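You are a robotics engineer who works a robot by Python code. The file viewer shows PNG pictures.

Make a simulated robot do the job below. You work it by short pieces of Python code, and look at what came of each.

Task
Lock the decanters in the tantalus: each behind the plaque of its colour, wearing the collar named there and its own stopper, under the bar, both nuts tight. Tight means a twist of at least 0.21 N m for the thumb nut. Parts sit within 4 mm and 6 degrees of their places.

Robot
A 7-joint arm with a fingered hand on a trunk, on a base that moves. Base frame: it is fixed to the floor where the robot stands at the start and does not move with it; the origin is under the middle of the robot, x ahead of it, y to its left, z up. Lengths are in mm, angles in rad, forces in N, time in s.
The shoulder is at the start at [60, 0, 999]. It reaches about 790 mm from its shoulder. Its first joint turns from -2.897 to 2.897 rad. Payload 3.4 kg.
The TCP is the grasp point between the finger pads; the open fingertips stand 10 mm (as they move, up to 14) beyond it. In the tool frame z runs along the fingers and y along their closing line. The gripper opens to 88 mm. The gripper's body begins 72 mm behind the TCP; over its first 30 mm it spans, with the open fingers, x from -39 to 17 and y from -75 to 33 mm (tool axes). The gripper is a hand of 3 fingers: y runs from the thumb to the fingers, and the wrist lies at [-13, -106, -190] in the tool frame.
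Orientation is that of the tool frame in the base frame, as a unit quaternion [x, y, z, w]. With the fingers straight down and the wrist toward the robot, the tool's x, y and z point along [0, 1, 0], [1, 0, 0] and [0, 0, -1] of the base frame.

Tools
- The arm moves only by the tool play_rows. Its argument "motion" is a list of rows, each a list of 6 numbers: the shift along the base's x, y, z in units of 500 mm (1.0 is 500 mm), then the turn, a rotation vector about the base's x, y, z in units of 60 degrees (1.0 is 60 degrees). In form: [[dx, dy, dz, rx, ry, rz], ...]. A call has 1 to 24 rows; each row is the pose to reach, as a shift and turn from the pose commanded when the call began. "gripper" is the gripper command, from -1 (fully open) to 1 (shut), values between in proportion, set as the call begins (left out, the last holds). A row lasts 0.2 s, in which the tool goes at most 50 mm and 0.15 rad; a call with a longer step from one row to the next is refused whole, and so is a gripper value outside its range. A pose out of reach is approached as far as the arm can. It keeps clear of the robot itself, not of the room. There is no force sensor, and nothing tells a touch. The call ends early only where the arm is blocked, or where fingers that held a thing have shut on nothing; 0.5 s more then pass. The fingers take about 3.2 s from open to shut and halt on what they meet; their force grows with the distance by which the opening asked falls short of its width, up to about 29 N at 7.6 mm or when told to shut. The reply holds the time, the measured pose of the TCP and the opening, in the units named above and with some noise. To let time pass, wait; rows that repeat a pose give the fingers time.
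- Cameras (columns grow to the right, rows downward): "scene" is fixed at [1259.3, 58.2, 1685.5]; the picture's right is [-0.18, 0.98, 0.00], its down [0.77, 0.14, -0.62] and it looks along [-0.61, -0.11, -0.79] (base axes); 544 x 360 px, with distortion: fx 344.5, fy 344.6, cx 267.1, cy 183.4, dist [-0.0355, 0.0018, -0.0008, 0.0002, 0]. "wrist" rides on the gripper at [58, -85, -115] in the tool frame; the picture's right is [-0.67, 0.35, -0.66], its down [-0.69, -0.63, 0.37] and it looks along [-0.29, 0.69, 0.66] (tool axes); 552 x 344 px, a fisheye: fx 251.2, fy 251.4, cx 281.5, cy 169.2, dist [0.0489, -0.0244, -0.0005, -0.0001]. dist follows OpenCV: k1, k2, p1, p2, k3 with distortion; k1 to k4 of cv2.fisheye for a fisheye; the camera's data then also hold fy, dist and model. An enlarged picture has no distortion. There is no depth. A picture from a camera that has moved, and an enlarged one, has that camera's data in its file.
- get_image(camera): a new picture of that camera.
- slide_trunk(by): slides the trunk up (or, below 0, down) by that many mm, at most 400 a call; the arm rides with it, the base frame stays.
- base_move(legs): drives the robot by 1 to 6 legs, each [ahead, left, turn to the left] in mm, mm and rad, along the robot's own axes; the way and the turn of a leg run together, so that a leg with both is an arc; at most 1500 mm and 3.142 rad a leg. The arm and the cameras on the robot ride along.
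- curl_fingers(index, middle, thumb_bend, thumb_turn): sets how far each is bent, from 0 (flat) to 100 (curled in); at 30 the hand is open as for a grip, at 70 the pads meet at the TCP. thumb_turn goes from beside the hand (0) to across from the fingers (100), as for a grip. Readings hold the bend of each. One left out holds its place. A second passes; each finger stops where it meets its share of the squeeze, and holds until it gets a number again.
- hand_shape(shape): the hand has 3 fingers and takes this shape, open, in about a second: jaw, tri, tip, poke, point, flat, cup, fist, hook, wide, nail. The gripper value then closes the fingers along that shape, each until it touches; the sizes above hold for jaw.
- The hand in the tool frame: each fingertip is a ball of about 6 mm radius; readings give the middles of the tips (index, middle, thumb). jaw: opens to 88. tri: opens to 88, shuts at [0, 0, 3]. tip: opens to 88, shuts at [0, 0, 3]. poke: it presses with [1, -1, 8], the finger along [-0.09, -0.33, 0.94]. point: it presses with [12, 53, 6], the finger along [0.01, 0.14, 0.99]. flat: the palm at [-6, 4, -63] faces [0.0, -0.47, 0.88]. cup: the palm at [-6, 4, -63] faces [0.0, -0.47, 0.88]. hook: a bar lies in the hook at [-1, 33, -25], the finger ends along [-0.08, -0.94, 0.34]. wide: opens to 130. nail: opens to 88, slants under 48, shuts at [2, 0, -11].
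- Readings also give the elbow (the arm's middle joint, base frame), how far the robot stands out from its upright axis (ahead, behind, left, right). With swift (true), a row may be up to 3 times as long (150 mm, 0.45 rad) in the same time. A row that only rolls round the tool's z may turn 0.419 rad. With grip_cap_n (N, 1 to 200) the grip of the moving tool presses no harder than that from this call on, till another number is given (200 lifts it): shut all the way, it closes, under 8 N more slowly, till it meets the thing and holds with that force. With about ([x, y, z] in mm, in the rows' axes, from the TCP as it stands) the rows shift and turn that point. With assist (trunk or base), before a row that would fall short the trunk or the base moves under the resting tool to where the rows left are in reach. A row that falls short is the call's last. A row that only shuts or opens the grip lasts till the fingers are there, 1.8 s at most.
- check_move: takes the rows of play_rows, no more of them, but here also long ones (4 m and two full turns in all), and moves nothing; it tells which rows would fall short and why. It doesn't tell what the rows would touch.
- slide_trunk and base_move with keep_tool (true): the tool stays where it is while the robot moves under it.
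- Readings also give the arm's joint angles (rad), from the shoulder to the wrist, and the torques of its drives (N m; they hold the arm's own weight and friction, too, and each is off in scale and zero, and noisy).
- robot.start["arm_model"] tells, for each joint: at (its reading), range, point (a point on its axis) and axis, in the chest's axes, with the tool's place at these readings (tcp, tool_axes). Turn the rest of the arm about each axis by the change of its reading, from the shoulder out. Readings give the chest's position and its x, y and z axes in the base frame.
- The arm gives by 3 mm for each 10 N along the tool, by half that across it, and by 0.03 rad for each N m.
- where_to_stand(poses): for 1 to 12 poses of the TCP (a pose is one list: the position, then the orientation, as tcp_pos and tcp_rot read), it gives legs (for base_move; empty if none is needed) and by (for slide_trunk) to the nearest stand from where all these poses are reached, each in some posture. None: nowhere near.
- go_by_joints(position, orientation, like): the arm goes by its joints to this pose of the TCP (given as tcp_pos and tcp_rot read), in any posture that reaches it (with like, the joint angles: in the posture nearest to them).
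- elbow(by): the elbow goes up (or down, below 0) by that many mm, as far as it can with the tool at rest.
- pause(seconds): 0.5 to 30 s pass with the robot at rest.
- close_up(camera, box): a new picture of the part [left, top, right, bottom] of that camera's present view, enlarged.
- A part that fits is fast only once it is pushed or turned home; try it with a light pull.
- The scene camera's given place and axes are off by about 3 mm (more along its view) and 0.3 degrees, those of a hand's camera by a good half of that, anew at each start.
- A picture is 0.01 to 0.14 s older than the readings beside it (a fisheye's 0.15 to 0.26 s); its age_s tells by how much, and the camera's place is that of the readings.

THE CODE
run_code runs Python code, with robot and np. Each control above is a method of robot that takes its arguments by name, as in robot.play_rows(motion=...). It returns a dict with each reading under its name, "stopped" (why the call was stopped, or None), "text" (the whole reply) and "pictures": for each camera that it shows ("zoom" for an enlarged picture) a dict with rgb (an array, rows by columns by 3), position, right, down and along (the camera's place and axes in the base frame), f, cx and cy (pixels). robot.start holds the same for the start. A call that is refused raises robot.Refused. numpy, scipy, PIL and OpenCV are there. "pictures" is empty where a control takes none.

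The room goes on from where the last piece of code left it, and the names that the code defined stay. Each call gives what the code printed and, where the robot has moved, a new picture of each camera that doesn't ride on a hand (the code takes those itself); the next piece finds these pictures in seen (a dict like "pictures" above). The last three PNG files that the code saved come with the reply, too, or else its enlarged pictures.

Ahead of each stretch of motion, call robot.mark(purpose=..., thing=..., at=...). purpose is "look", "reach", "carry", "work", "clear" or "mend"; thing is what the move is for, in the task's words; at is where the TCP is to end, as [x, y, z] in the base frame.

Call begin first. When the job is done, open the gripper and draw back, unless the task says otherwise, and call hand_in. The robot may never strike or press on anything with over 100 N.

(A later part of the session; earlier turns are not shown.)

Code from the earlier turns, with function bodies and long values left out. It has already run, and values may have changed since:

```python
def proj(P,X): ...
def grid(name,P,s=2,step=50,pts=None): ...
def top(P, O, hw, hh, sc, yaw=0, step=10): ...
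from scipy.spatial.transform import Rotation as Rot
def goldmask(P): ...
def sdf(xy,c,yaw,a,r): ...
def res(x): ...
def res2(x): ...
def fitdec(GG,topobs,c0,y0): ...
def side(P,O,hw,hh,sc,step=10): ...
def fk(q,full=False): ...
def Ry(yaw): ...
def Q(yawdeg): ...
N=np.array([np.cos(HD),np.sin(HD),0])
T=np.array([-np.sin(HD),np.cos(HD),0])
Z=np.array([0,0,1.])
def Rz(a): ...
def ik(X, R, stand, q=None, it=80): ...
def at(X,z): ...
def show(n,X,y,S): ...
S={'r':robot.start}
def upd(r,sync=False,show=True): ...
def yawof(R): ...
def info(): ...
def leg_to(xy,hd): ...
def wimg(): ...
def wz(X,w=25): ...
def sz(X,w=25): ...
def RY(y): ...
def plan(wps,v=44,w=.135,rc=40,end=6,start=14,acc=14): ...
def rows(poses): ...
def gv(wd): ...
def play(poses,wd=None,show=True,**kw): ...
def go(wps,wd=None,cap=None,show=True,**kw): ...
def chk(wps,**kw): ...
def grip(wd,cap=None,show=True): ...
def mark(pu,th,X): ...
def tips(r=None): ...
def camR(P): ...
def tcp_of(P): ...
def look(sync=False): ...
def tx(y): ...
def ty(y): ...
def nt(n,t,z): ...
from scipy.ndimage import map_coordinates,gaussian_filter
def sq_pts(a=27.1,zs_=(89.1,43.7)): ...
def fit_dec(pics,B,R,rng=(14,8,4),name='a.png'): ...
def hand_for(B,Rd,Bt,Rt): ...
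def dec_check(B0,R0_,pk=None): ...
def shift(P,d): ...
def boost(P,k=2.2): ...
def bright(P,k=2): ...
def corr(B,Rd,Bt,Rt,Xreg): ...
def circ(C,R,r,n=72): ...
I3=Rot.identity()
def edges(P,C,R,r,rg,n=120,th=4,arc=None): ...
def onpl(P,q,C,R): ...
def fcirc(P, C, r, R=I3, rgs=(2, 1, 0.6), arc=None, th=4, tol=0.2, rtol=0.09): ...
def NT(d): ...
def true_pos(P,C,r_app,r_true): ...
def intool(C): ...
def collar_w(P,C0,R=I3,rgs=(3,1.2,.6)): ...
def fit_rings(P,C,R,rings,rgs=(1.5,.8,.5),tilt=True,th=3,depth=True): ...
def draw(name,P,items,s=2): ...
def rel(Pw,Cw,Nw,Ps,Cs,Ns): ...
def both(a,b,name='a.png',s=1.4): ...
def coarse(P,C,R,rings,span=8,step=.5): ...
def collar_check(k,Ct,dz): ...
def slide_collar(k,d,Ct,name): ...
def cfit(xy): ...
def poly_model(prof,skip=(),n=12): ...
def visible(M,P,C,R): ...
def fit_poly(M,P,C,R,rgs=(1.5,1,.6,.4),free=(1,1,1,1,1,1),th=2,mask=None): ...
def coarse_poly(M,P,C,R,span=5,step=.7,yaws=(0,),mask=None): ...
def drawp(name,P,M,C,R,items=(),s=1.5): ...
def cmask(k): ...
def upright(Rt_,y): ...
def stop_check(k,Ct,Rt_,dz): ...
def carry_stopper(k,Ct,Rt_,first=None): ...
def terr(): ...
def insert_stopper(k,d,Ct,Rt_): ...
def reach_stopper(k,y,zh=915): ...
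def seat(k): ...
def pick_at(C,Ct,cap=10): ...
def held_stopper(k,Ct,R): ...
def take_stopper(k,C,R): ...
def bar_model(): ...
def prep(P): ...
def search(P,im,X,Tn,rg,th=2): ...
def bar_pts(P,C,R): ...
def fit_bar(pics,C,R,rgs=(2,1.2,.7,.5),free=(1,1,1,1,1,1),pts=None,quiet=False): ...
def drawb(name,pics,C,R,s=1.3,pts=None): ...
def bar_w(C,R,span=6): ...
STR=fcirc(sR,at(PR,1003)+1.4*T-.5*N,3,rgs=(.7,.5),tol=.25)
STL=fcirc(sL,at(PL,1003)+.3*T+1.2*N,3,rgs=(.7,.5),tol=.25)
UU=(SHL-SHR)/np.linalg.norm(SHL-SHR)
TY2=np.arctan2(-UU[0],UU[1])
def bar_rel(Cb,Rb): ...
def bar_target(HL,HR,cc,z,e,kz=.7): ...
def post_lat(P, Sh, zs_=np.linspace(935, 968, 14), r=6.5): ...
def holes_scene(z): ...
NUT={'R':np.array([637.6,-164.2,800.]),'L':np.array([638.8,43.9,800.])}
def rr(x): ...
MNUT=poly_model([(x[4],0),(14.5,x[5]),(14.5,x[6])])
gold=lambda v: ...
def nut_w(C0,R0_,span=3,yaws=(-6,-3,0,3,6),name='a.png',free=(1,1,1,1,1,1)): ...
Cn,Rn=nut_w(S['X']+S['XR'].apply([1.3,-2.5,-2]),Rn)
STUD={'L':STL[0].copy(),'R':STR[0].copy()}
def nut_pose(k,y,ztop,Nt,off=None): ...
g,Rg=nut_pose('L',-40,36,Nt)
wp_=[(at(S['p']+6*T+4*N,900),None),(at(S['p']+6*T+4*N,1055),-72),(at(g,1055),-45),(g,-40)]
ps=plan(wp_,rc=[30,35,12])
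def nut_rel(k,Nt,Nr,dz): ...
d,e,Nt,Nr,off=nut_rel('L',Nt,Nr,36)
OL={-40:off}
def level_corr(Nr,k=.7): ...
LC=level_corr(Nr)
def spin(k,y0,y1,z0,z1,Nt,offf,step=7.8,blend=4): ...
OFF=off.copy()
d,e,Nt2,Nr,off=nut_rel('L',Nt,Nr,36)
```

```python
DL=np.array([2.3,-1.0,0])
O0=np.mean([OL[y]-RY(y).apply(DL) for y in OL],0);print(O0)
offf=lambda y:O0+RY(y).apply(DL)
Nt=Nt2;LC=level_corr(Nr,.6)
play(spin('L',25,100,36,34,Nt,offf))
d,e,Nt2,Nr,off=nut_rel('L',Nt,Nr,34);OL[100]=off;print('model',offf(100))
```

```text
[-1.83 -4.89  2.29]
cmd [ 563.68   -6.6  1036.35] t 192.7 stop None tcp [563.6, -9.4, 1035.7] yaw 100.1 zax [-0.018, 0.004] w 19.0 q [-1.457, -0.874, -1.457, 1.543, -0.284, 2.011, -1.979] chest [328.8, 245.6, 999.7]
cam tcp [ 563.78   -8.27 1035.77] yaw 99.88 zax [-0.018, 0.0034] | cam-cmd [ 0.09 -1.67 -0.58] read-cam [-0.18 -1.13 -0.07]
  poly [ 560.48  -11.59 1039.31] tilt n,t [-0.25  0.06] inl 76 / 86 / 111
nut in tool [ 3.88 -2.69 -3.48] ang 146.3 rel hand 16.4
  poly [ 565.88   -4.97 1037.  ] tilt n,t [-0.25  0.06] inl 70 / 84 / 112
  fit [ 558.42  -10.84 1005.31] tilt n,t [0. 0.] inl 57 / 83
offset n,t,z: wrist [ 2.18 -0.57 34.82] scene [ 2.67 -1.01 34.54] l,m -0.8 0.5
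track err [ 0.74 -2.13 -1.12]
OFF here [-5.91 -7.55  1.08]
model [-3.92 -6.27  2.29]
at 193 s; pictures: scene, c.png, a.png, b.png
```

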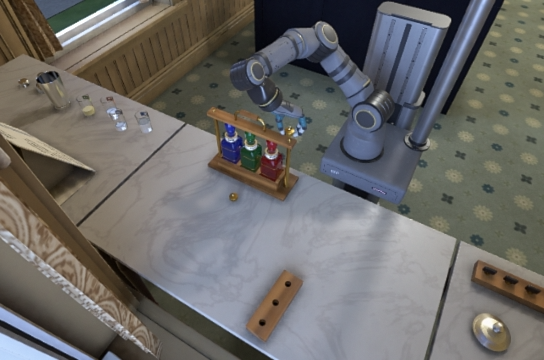

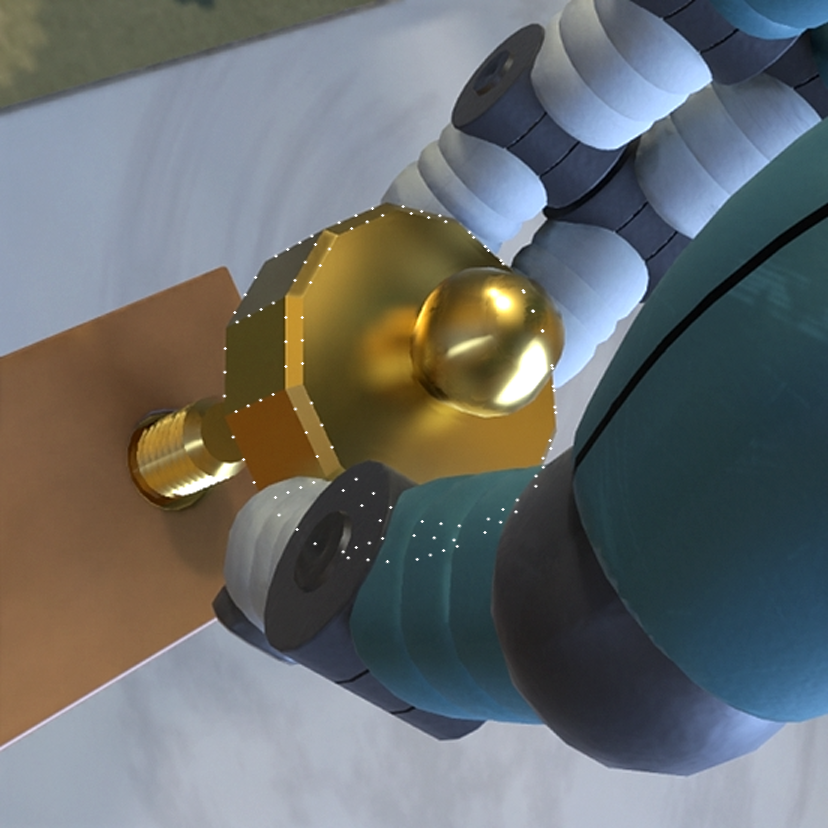

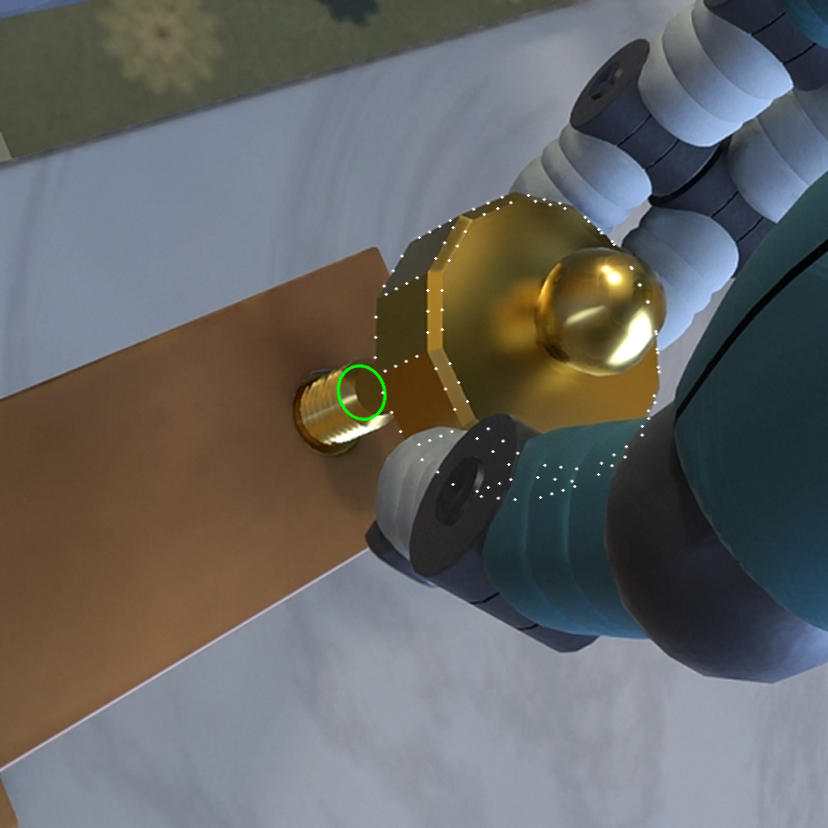

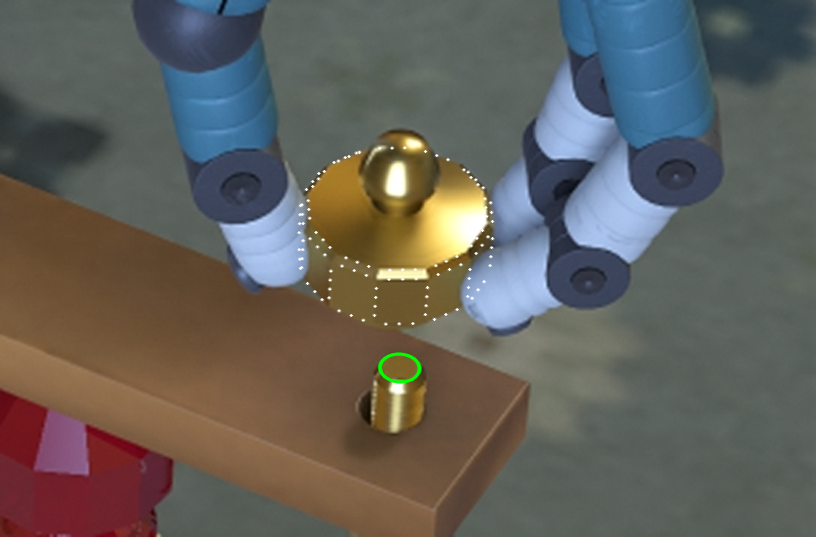

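```python
BARZ=993.3
def end_pts(sy,ymin=60):
    def f(P,C,R):
        Pn,Tn=bar_pts(P,C,R);Pn=Pn.copy();Pn[:,2]*=1.1
        k=(Pn[:,1]*sy>ymin)&(np.hypot(Pn[:,0],np.abs(Pn[:,1])-130.35)>6);return Pn[k]-[0,sy*130.35,0],Tn[k]
    return lambda P,C,R:f(P,C-R.apply([0,sy*130.35,0]),R)
RB0=Rot.from_rotvec([0,0,TY2])
def coarse_pts(P,pts,C,R,span=5,step=.5):
    im=np.asarray(P['rgb']).astype(float)
    gx_=np.stack([gaussian_filter(im[...,k],1.5,order=(0,1)) for k in range(3)],-1);gy_=np.stack([gaussian_filter(im[...,k],1.5,order=(1,0)) for k in range(3)],-1)
    Pn,Tn=pts(P,C,R);Xs=R.apply(Pn)+C;q=proj(P,Xs);ok=(q.min(1)>25)&(q[:,0]<im.shape[1]-25)&(q[:,1]<im.shape[0]-25);Xs=Xs[ok];Tn=Tn[ok]
    t=proj(P,Xs+R.apply(Tn)*.1)-proj(P,Xs);t/=np.linalg.norm(t,axis=1)[:,None];n=t[:,::-1]*[1,-1];best=(-1,)
    for dx in np.arange(-span,span+.01,step):
        for dy in np.arange(-span,span+.01,step):
            q=np.round(proj(P,Xs+[dx,dy,0])).astype(int);u=np.clip(q[:,0],0,im.shape[1]-1);v=np.clip(q[:,1],0,im.shape[0]-1)
            gn=np.linalg.norm(gx_[v,u]*n[:,:1]+gy_[v,u]*n[:,1:],axis=1);gt=np.linalg.norm(gx_[v,u]*t[:,:1]+gy_[v,u]*t[:,1:],axis=1)
            sc=np.sqrt(np.clip(gn-3*gt,0,10)).sum()
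            if sc>best[0]: best=(sc,C+[dx,dy,0])
    return best[1]
def end_scene(k):
    sy=1 if k=='L' else -1;b=sz(at(STUD[k],BARZ)-sy*22*UU+[0,0,5],26);pts=end_pts(sy)
    C,_=fit_bar([b],coarse_pts(b,pts,at(STUD[k],BARZ),RB0,4),RB0,rgs=(1,.7,.5),free=(1,1,0,0,0,0),pts=pts,quiet=True)
    return C,b
E0={k:end_scene(k)[0] for k in 'LR'};print([NT(E0[k]-STUD[k]) for k in 'LR'])
def end_wrist(k,guess):
    sy=1 if k=='L' else -1;a=bright(wz(guess-sy*18*UU,75),1.2);pts=end_pts(sy)
    C=coarse_pts(a,pts,guess,RB0,5);C,R=fit_bar([a],C,RB0,rgs=(1.2,.8,.5,.4),free=(1,1,1,0,0,1),pts=pts)
    return C,R,a
def nut_rel(k,Nt,Nr,dz,span=2,yaws=(-3,0,3),R0=None):
    sy=1 if k=='L' else -1
    look();Cw,Rw=nut_w(S['X']+S['XR'].apply(Nt),S['XR']*Nr if R0 is None else R0,span,yaws,'c.png')
    Es,b=end_scene(k);stud=STUD[k]+Es-E0[k];print('bar end moved',NT(Es-E0[k]))
    Ew,Rbw,a=end_wrist(k,Cw-[0,0,dz+1003-BARZ]);Nw=Ew+STUD[k]-E0[k];print('wrist only',NT(Cw-Nw))
    b=sz(STUD[k]+[0,0,dz*.6],22)
    try:
        C0,_=coarse_poly(MNUT,b,stud+(Cw-Nw),Rw,3,.5,mask=gold);Cs,_=fit_poly(MNUT,b,C0,Rw,rgs=(.8,.6,.5),free=(1,1,0,0,0,0),mask=gold)
        d=rel(a,Cw,Nw,b,Cs,stud)
    except Exception as ex: print('scene fit failed',ex);Cs=stud+Cw-Nw;d=Cw-Nw
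    e=terr();drawb('a.png',[a],Ew,Rbw,1.4,end_pts(sy));drawp('b.png',b,MNUT,Cs,Rw)
    off=S['p']+e+S['R'].apply(intool(Cw))-(stud+d);print('OFF here',off)
    S['nut']=dict(Cw=Cw,Rw=Rw,Nw=Nw,Cs=Cs,stud=stud,Rbw=Rbw)
    return d,e,intool(Cw),S['XR'].inv()*Rw,off
d,e,Nt2,Nr,off=nut_rel('L',Nt2,Nr,33)
```

```text
[array([-0.23, -1.03, -9.7 ]), array([ 0.47, -1.55, -9.7 ])]
cam tcp [ 563.78   -8.27 1035.77] yaw 99.88 zax [-0.018, 0.0034] | cam-cmd [ 0.09 -1.67 -0.58] read-cam [-0.18 -1.13 -0.07]
  poly [ 560.47  -11.64 1039.37] tilt n,t [-0.22  0.01] inl 75 / 82 / 111
nut in tool [ 3.9  -2.74 -3.55] ang 146.2 rel hand 16.3
bar end moved [-0.   -0.04  0.  ]
  bar [559.35  -9.39 995.79] yaw -19.11 left end up 0.00 far side up -0.00 inl 58 / 68
wrist only [ 1.58 -2.77 33.88]
  poly [ 565.91   -4.97 1036.88] tilt n,t [-0.22  0.01] inl 70 / 85 / 112
offset n,t,z: wrist [ 1.61 -1.96 32.7 ] scene [ 1.24 -1.63 32.91] l,m 1.2 -1.0
track err [ 0.74 -2.13 -1.12]
OFF here [-4.63 -6.95  3.02]
at 193 s; pictures: c.png, a.png, b.png
```

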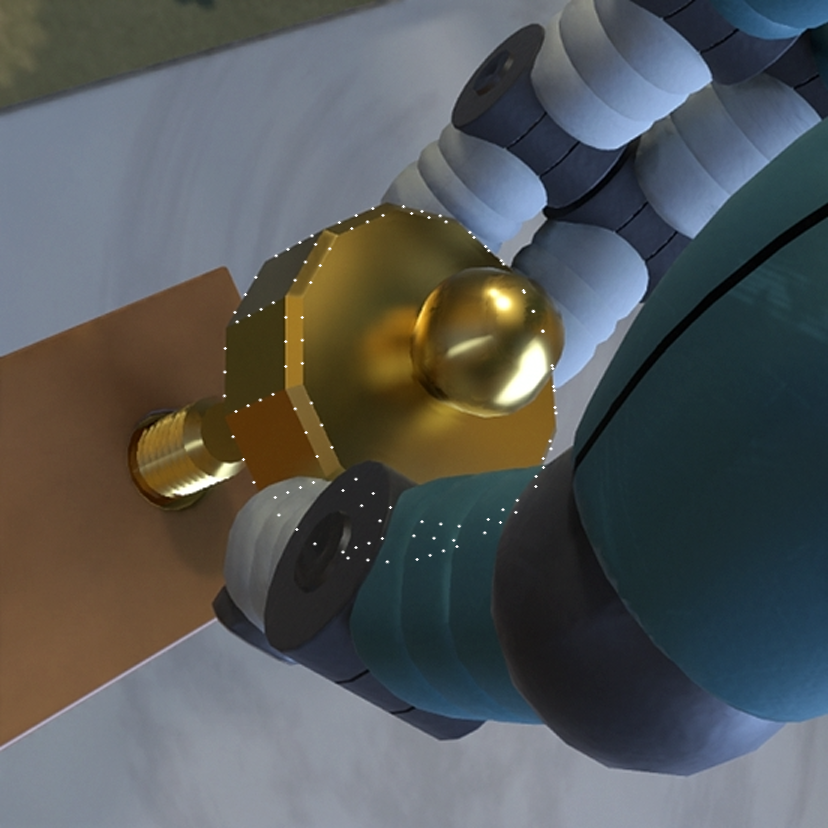

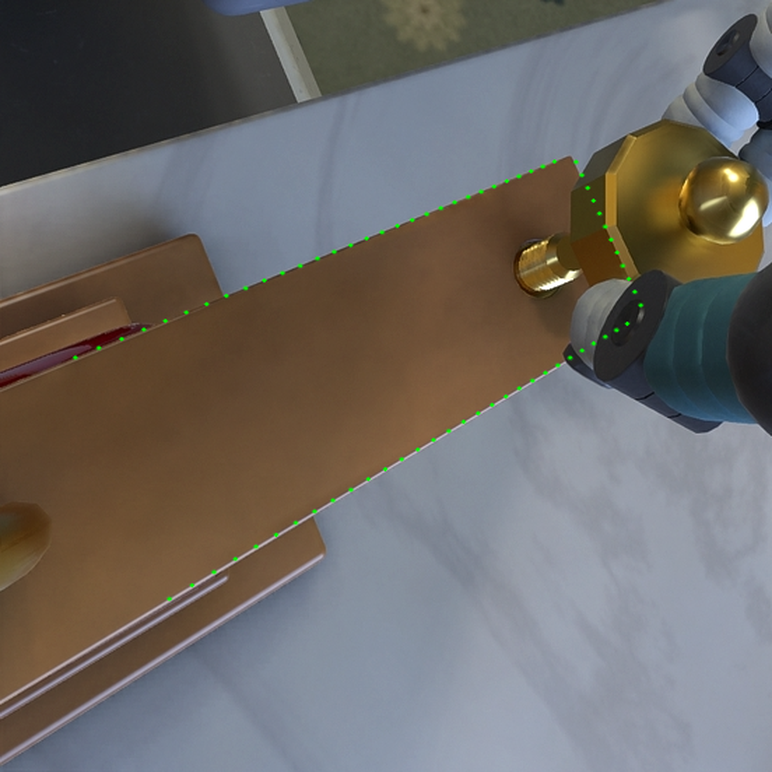

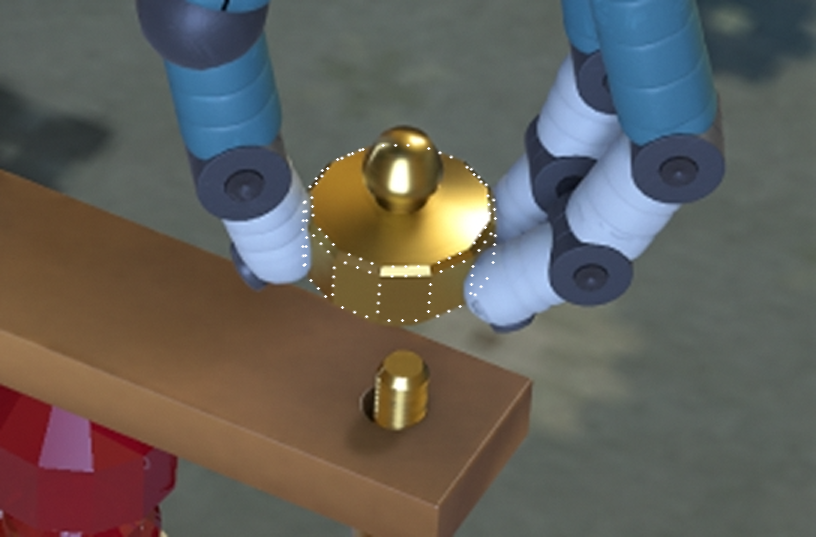

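```python
OL[100]=off
def mk_off(OL):
    ys=sorted(OL);res=np.array([OL[y]-RY(y).apply(DL) for y in ys])
    return lambda y:np.array([np.interp(y,ys,res[:,j]) for j in range(3)])+RY(y).apply(DL)
offf=mk_off(OL);Nt=Nt2
play(spin('L',100,96,34,19,Nt,offf,step=1,blend=2))
d,e,Nt2,Nr,off=nut_rel('L',Nt,Nr,19);print(offf(96),S['r']['joint torques'])
```

```text
cmd [ 563.12   -6.7  1021.37] t 194.3 stop None tcp [563.5, -8.2, 1022.1] yaw 96.3 zax [-0.016, 0.007] w 19.0 q [-1.417, -0.881, -1.466, 1.592, -0.284, 1.948, -1.951] chest [328.8, 245.6, 999.7]
cam tcp [ 562.67   -7.13 1021.9 ] yaw 96.19 zax [-0.0132, 0.0025] | cam-cmd [-0.45 -0.43  0.53] read-cam [ 0.83 -1.07  0.2 ]
  poly [ 559.21  -10.11 1025.24] tilt n,t [-0.33 -0.1 ] inl 72 / 87 / 111
nut in tool [ 3.81 -2.58 -3.3 ] ang 142.6 rel hand 16.4
bar end moved [-0.05  0.03  0.  ]
  bar [559.35  -8.5  996.06] yaw -19.22 left end up 0.00 far side up -0.00 inl 63 / 68
wrist only [ 0.17 -2.59 19.48]
  poly [ 564.18   -5.3  1022.48] tilt n,t [-0.33 -0.1 ] inl 69 / 86 / 115
offset n,t,z: wrist [ 0.2  -2.29 19.08] scene [ 0.28 -2.36 19.03] l,m 0.4 -0.4
track err [ 0.37 -0.9   0.15]
OFF here [-3.98 -5.35  2.81]
[-4.68 -6.77  2.97] [-0.89, 5.15, 5.42, -1.93, 0.38, 0.18, 0.05]
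at 194 s; pictures: scene, c.png, a.png, b.png
```

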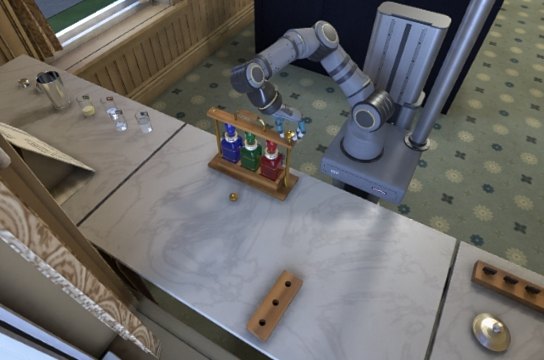

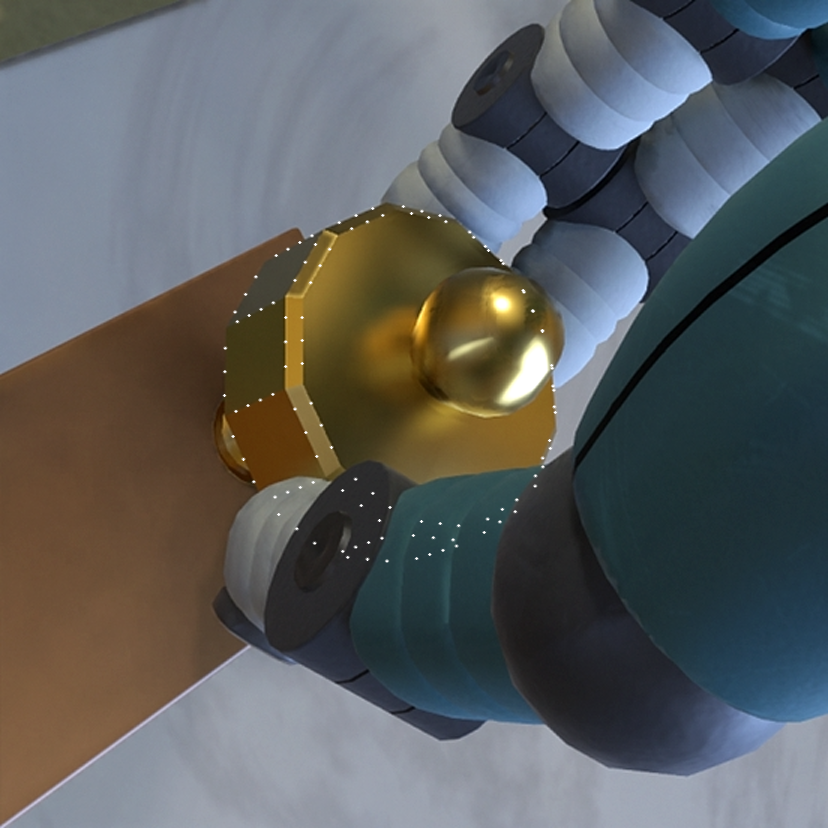

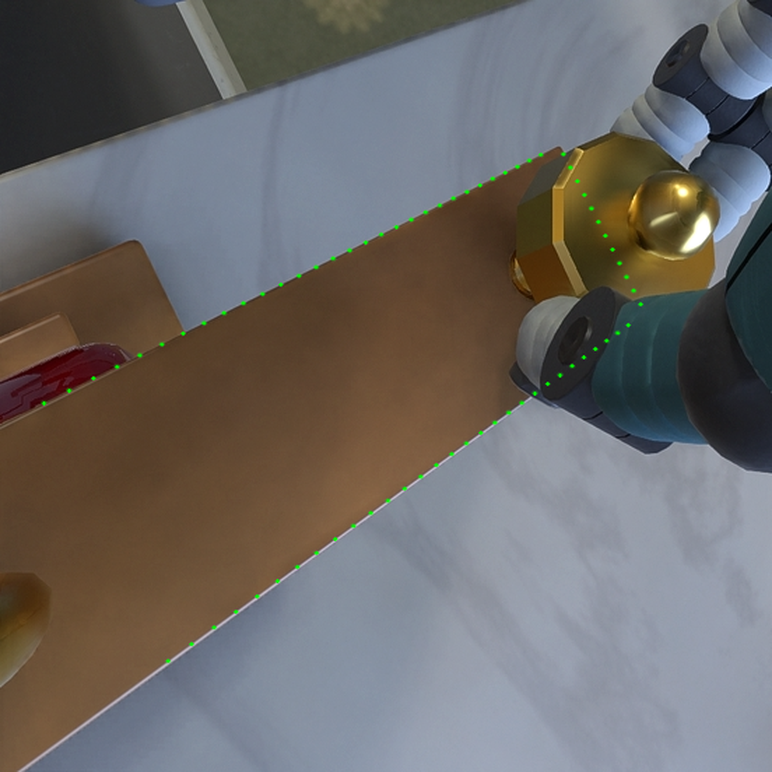

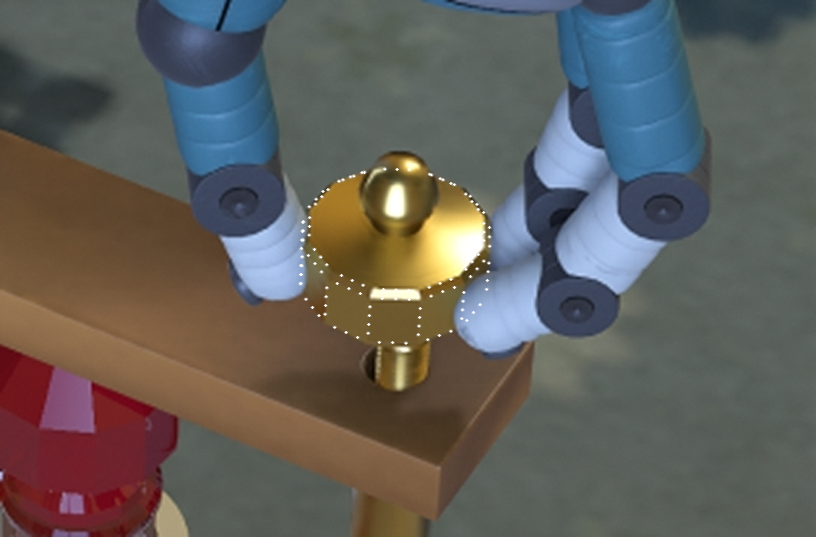

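```python
g=S['p']+2.0*T-.15*N
play([(g-[0,0,1],S['R']),(g-[0,0,2.5],S['R'])])
d,e,Nt2,Nr,off=nut_rel('L',Nt,Nr,16.5);print(S['r']['joint torques'])
```

```text
cmd [ 563.65   -4.76 1018.87] t 195.0 stop None tcp [563.8, -6.1, 1019.1] yaw 96.3 zax [-0.016, 0.007] w 19.0 q [-1.412, -0.883, -1.463, 1.607, -0.284, 1.936, -1.948] chest [328.8, 245.6, 999.7]
cam tcp [ 564.15   -3.73 1018.47] yaw 96.18 zax [-0.017, 0.0043] | cam-cmd [ 0.5   1.03 -0.4 ] read-cam [-0.35 -2.37  0.63]
  poly [ 560.54   -7.22 1022.43] tilt n,t [0.19 0.33] inl 74 / 86 / 108
nut in tool [ 4.02 -3.05 -3.91] ang 142.5 rel hand 16.3
bar end moved [0.22 0.07 0.  ]
  bar [560.63  -5.96 994.31] yaw -19.24 left end up 0.00 far side up -0.00 inl 65 / 69
wrist only [ 0.11 -2.25 18.42]
  poly [ 566.27   -2.64 1021.42] tilt n,t [0.19 0.33] inl 68 / 89 / 115
offset n,t,z: wrist [ 0.31 -0.44 16.06] scene [-0.37  0.15 16.45] l,m 2.4 -2.0
track err [ 0.37 -0.18 -0.52]
OFF here [-4.11 -5.31  3.05]
[-0.42, 5.0, 5.48, -1.97, 0.38, 0.2, 0.03]
at 195 s; pictures: scene, c.png, a.png, b.png
```

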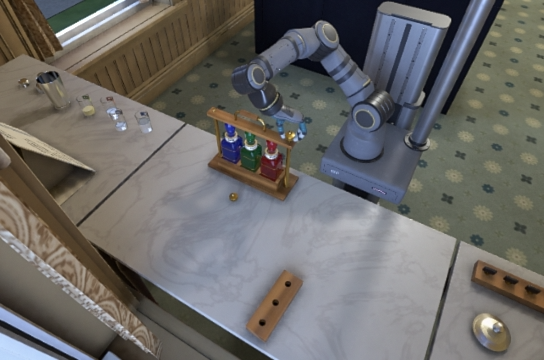

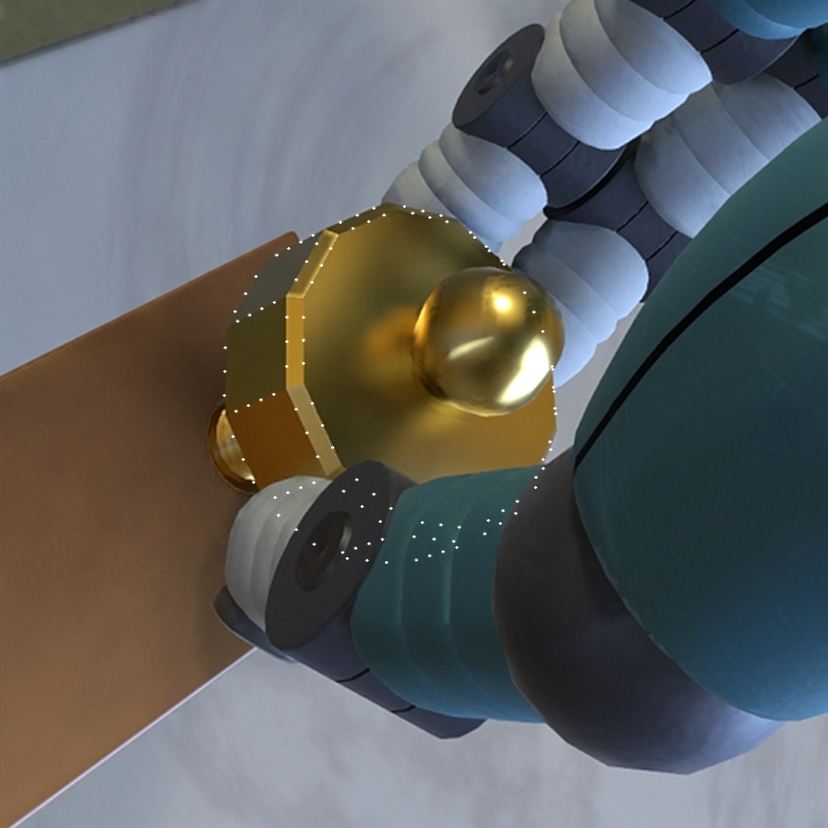

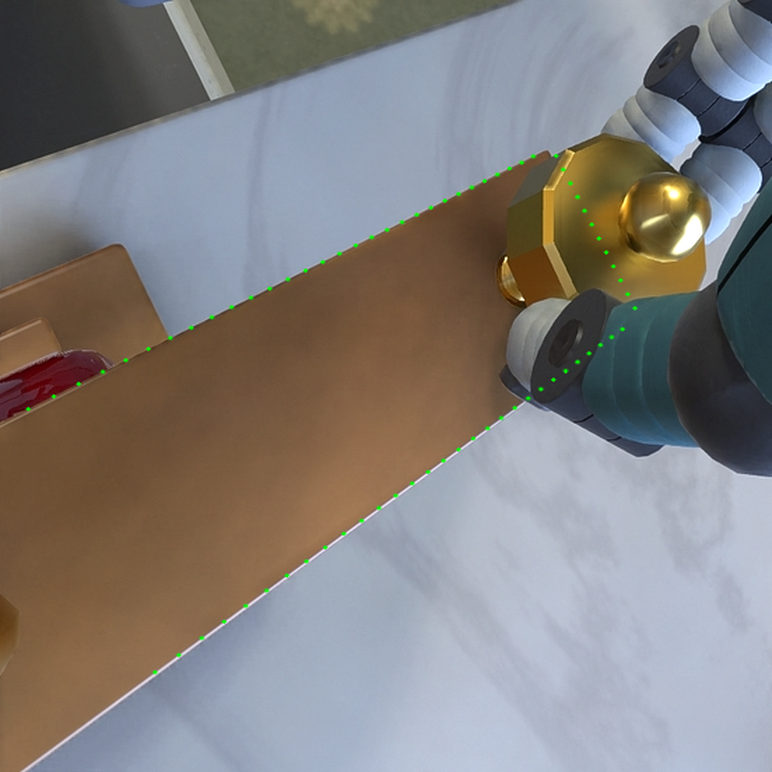

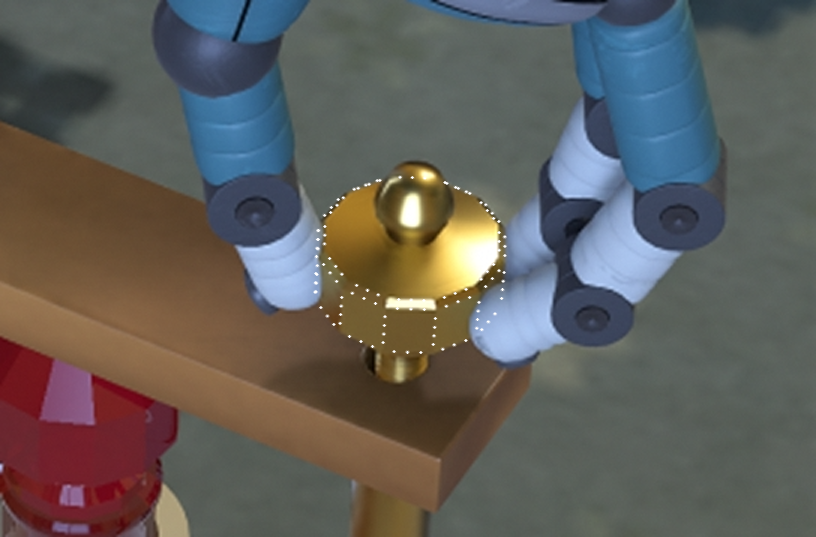

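```python
OL={-40:OL[-40],25:OL[25],96:off};offf=mk_off(OL)
def wrench(t0,r=None):
    r=r or S['r'];x,R,ps,ax=fk(np.array(r['joint angles']),True);Cx=np.array(r['chest axes']).T
    J=np.vstack([Cx@np.cross(ax,(x-ps)/1000).T,Cx@ax.T]);W=1/np.array([.3,.35,.3,.15,.07,.05,.05]);pr=np.array([3,3,10,.05,.05,1.])
    A=(J.T*W[:,None])*pr;b=-(np.array(r['joint torques'])-t0)*W
    return np.linalg.solve(A.T@A+np.eye(6),A.T@b)*pr
def nut_scene(k,dz,R,yaws=(0,)):
    b=sz(STUD[k]+[0,0,8],20)
    C0,R0_=coarse_poly(MNUT,b,STUD[k]+[0,0,dz],R,4,.5,yaws,mask=gold);Cs,Rs=fit_poly(MNUT,b,C0,R0_,rgs=(.8,.6,.5),free=(1,1,0,0,0,1),mask=gold)
    dv=Cs-b['position'];dv/=dv[2];m=-((Cs-STUD[k])[:2]@dv[:2])/(dv[:2]@dv[:2]);o=NT(Cs+m*dv-STUD[k]);mm=Rs.as_matrix()
    print('scene: lateral',o[:2],'height if centred %.2f'%o[2],'ang %.1f'%(np.degrees(np.arctan2(mm[1,0],mm[0,0]))%30));drawp('b.png',b,MNUT,Cs,Rs,s=1.8);return o
T0_=np.mean([[-0.89,5.15,5.42,-1.93,0.38,0.18,0.05],S['r']['joint torques']],0)
g=S['p'].copy()
play([(g-[0,0,z],S['R']) for z in (1.5,3,4.5)]);print(S['r']['joint torques'],wrench(T0_),S['r']['fingertips'])
look();terr();Cw,Rw=nut_w(S['X']+S['XR'].apply(Nt),S['XR']*Nr,2,(-3,0,3));nut_scene('L',12,Rw)
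```

```text
cmd [ 563.65   -4.76 1014.37] t 195.9 stop None tcp [564.6, -6.0, 1014.3] yaw 96.3 zax [-0.017, 0.009] w 19.0 q [-1.415, -0.888, -1.47, 1.616, -0.29, 1.925, -1.951] chest [328.6, 245.6, 999.7]
[-0.96, 5.06, 5.46, -2.33, 0.37, -0.02, -0.05] [-1.18  0.95 -0.62 -0.01  0.   -0.06] [[4.8, 16.3, 3.1], [-8.9, 14.7, 3.0], [0.7, -18.5, 2.9]]
cam tcp [ 564.69   -6.68 1014.89] yaw 96.21 zax [-0.0171, 0.0044] | cam-cmd [ 1.04 -1.92  0.52] read-cam [-0.09  0.68 -0.59]
track err [ 1.4  -1.   -0.34]
  poly [ 561.23  -10.13 1018.8 ] tilt n,t [1.28 0.82] inl 79 / 85 / 108
nut in tool [ 3.88 -3.03 -3.87] ang 142.5 rel hand 16.3
  poly [ 564.51   -3.04 1015.  ] tilt n,t [1.28 0.82] inl 66 / 84 / 115
scene: lateral [-0.    0.01] height if centred 11.77 ang 22.4
at 196 s; pictures: scene, a.png, b.png
```

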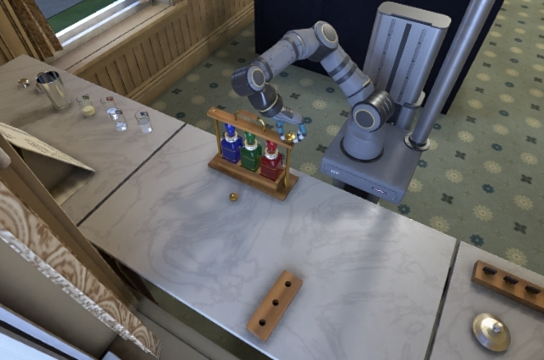

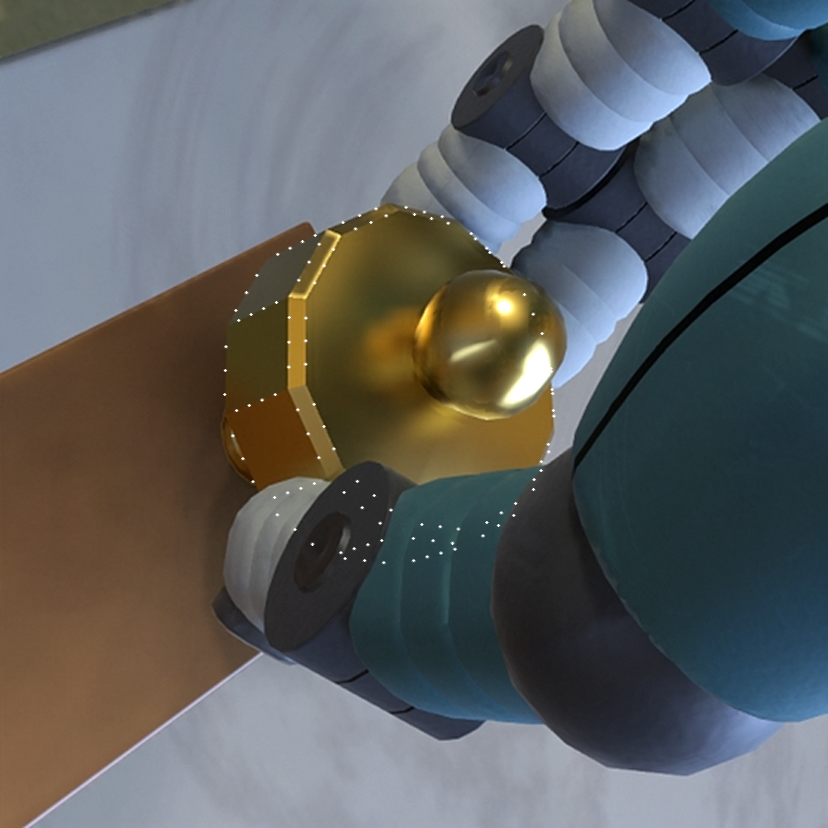

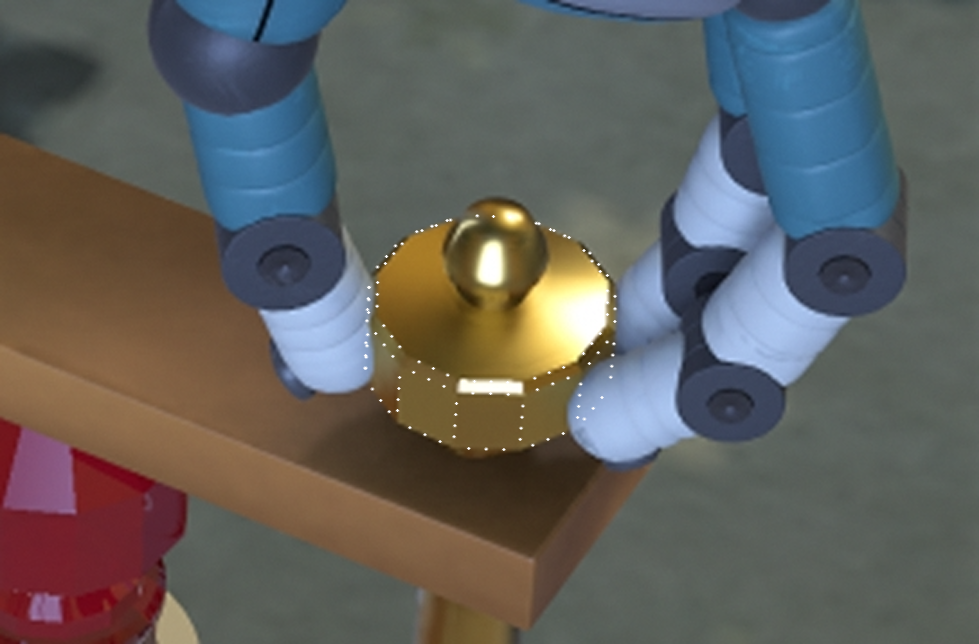

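```python
g=S['p']-.3*N
play([(g-[0,0,z],S['R']) for z in (1.3,2.6)]);print(S['r']['joint torques'],wrench(T0_),S['r']['fingertips'])
look();terr();Cw,Rw=nut_w(S['X']+S['XR'].apply(Nt),S['XR']*Nr,2,(-3,0,3));nut_scene('L',10,Rw)
```

```text
cmd [ 563.37   -4.66 1011.77] t 196.5 stop None tcp [563.1, -5.4, 1012.2] yaw 96.3 zax [-0.016, 0.007] w 18.9 q [-1.412, -0.892, -1.471, 1.625, -0.293, 1.918, -1.953] chest [328.4, 245.6, 999.8]
[-0.68, 4.73, 5.12, -1.39, 0.3, -0.23, -0.07] [-1.31 -0.44  3.15 -0.01  0.02 -0.03] [[4.8, 16.3, 3.1], [-8.9, 14.7, 3.0], [0.7, -18.5, 2.9]]
cam tcp [ 564.35   -5.32 1012.61] yaw 96.18 zax [-0.0161, 0.0052] | cam-cmd [ 0.98 -0.65  0.84] read-cam [-1.25 -0.08 -0.41]
track err [ 0.42 -0.49  0.09]
  poly [ 560.53   -7.96 1015.83] tilt n,t [-0.3   0.18] inl 79 / 89 / 111
nut in tool [ 4.12 -2.19 -3.17] ang 142.8 rel hand 16.6
  poly [ 563.46   -2.99 1013.  ] tilt n,t [-0.3   0.18] inl 75 / 91 / 115
scene: lateral [-0.07  0.14] height if centred 10.78 ang 22.2
at 197 s; pictures: scene, a.png, b.png
```

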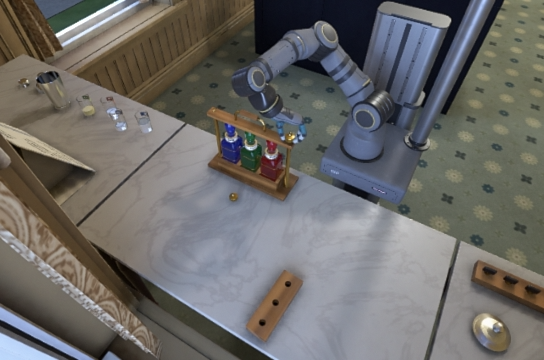

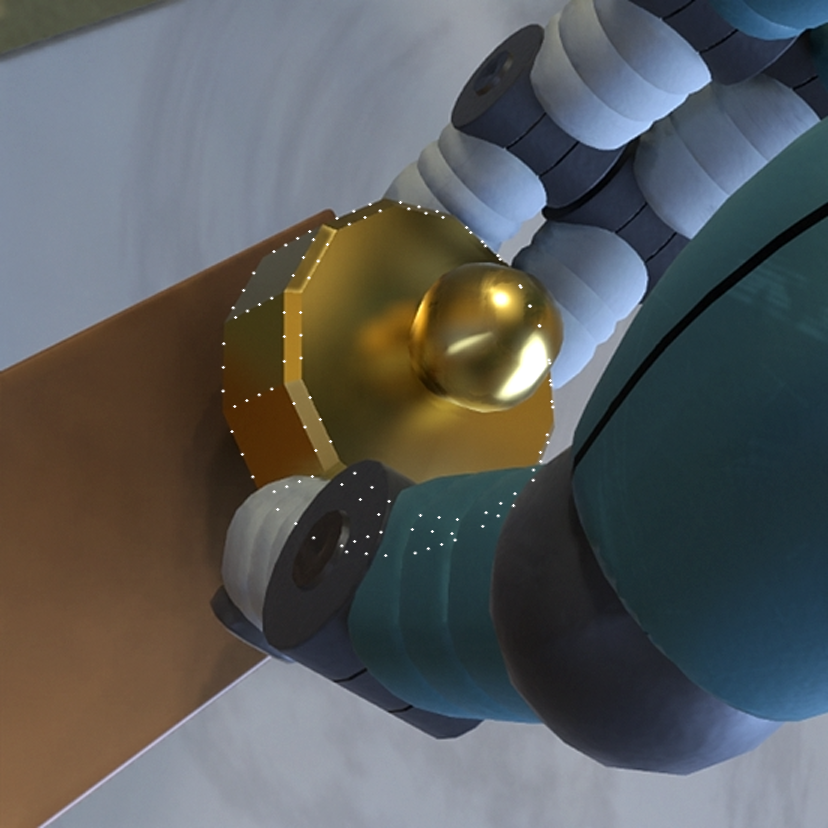

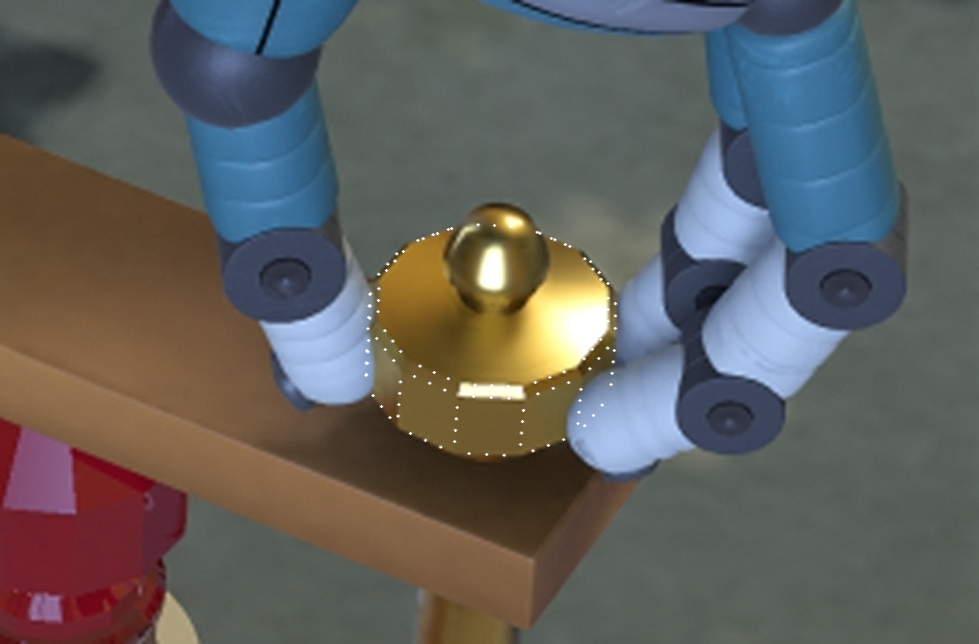

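```python
Nt=np.array([3.95,-2.6,-3.4])
mark('work','left thumb nut',S['p'])
def zc_(k,y): return (S['p']+S['R'].apply(Nt)-STUD[k]-offf(y))[2]
def turn(k,y0,y1,dz,hguess,cap=None,step=7.8):
    z0=zc_(k,y0);play(spin(k,y0,y1,z0,z0+dz,Nt,offf,step),**({} if cap is None else {'grip_cap_n':cap}))
    print('z cmd %.1f'%(z0+dz),S['r']['joint torques'],S['r']['fingertips'])
    return status(k,hguess)
def status(k,hguess):
    look();e=terr();Cw,Rw=nut_w(S['X']+S['XR'].apply(Nt),S['XR']*Nr,3,range(-15,15,3));o=nut_scene(k,hguess,Rw)
    Es,_=end_scene(k);print('bar end moved',NT(Es-E0[k]))
    return Cw,Rw,o
print(zc_('L',96))
Cw,Rw,o=turn('L',96,50,-.3,10.5)
```

```text
9.169071661023622
cmd [ 564.69   -7.44 1010.81] t 198.5 stop None tcp [565.3, -6.9, 1012.6] yaw 50.1 zax [-0.01, 0.014] w 19.6 q [-0.979, -0.745, -1.368, 1.834, -0.077, 1.484, -1.525] chest [326.8, 246.8, 998.5]
z cmd 8.9 [-0.31, 3.9, 4.67, -2.66, 0.3, -0.24, 0.02] [[4.8, 16.3, 3.1], [-8.9, 14.7, 3.0], [0.3, -19.2, 3.3]]
cam tcp [ 564.64   -7.9  1012.72] yaw 49.98 zax [-0.01, 0.0145] | cam-cmd [-0.04 -0.47  1.91] read-cam [ 0.66  1.   -0.12]
track err [0.25 0.34 1.34]
  poly [ 560.33   -7.33 1016.57] tilt n,t [0.01 0.02] inl 76 / 84 / 111
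nut in tool [ 3.74 -2.32 -3.8 ] ang 99.4 rel hand 19.4
  poly [ 564.07   -3.   1013.5 ] tilt n,t [0.01 0.02] inl 61 / 67 / 115
scene: lateral [-0.04  0.09] height if centred 10.69 ang 9.1
bar end moved [0.17 0.07 0.  ]
at 198 s; pictures: scene, a.png, b.png
```

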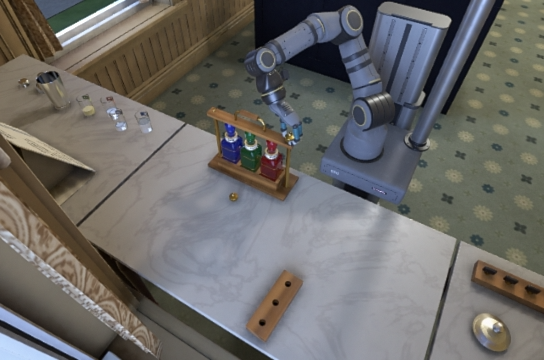

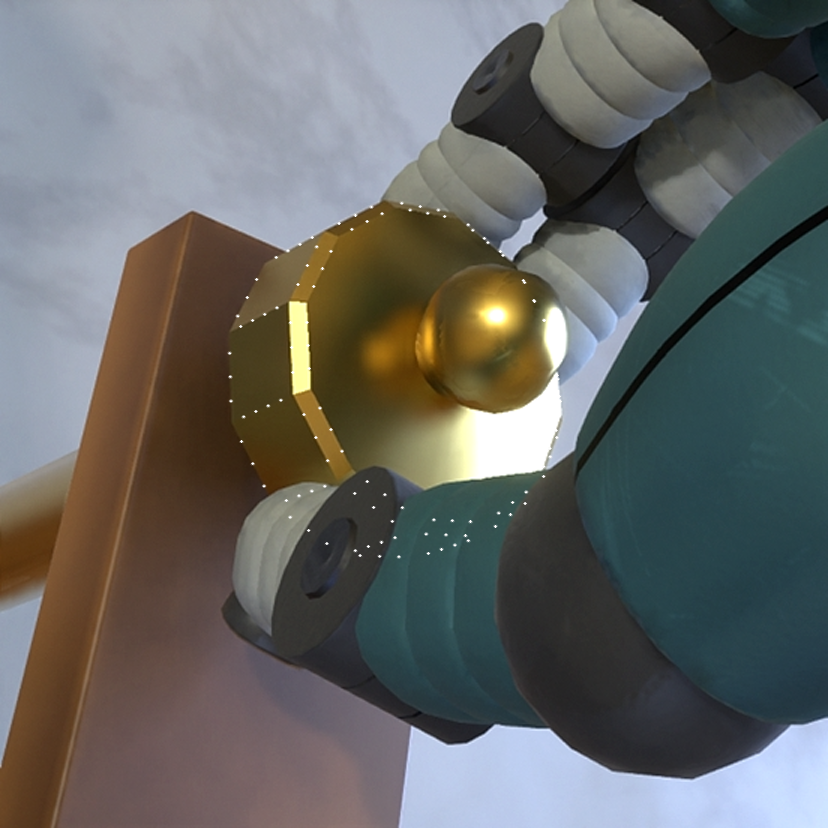

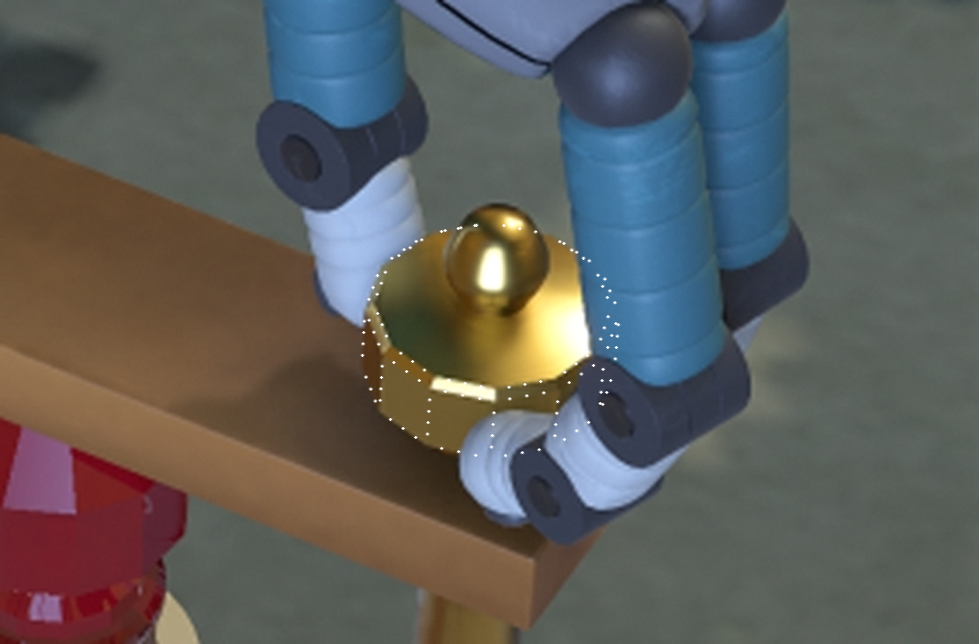

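```python
Cw,Rw,o=turn('L',50,-45,-.3,10.2)
print(robot.check_move(motion=rows(spin('L',-45,-200,8.5,8,Nt,offf,10)))['text'])
```

```text
cmd [ 562.44  -10.27 1010.67] t 202.2 stop None tcp [563.3, -10.9, 1012.1] yaw -44.8 zax [0.021, 0.011] w 19.5 q [0.494, -0.592, -0.178, 2.374, 0.091, 0.723, -0.274] chest [326.9, 248.0, 998.7]
z cmd 8.6 [0.05, -0.17, 0.52, -3.2, -0.16, -0.65, 0.03] [[4.9, 14.8, 2.7], [-9.6, 13.0, 2.8], [1.0, -20.6, 3.8]]
cam tcp [ 562.28  -10.33 1010.7 ] yaw -44.85 zax [0.0184, 0.0117] | cam-cmd [-0.17 -0.06  0.02] read-cam [ 1.02 -0.57  1.4 ]
track err [ 0.52 -0.13  0.37]
  poly [ 562.84   -4.89 1015.36] tilt n,t [ 0.05 -0.23] inl 85 / 101 / 111
nut in tool [ 4.36 -3.42 -4.59] ang 4.5 rel hand 19.3
  poly [ 564.13   -2.92 1013.2 ] tilt n,t [ 0.04 -0.23] inl 64 / 79 / 112
scene: lateral [-0.07  0.15] height if centred 10.32 ang 3.7
bar end moved [-0.01  0.01  0.  ]
every row is in reach
fingertips at the last pose, as now bent (base frame): [[546.0, -6.0, 1007.0], [552.0, 6.0, 1007.0], [580.0, -14.0, 1007.0]]
at 202 s; pictures: scene, a.png, b.png
```

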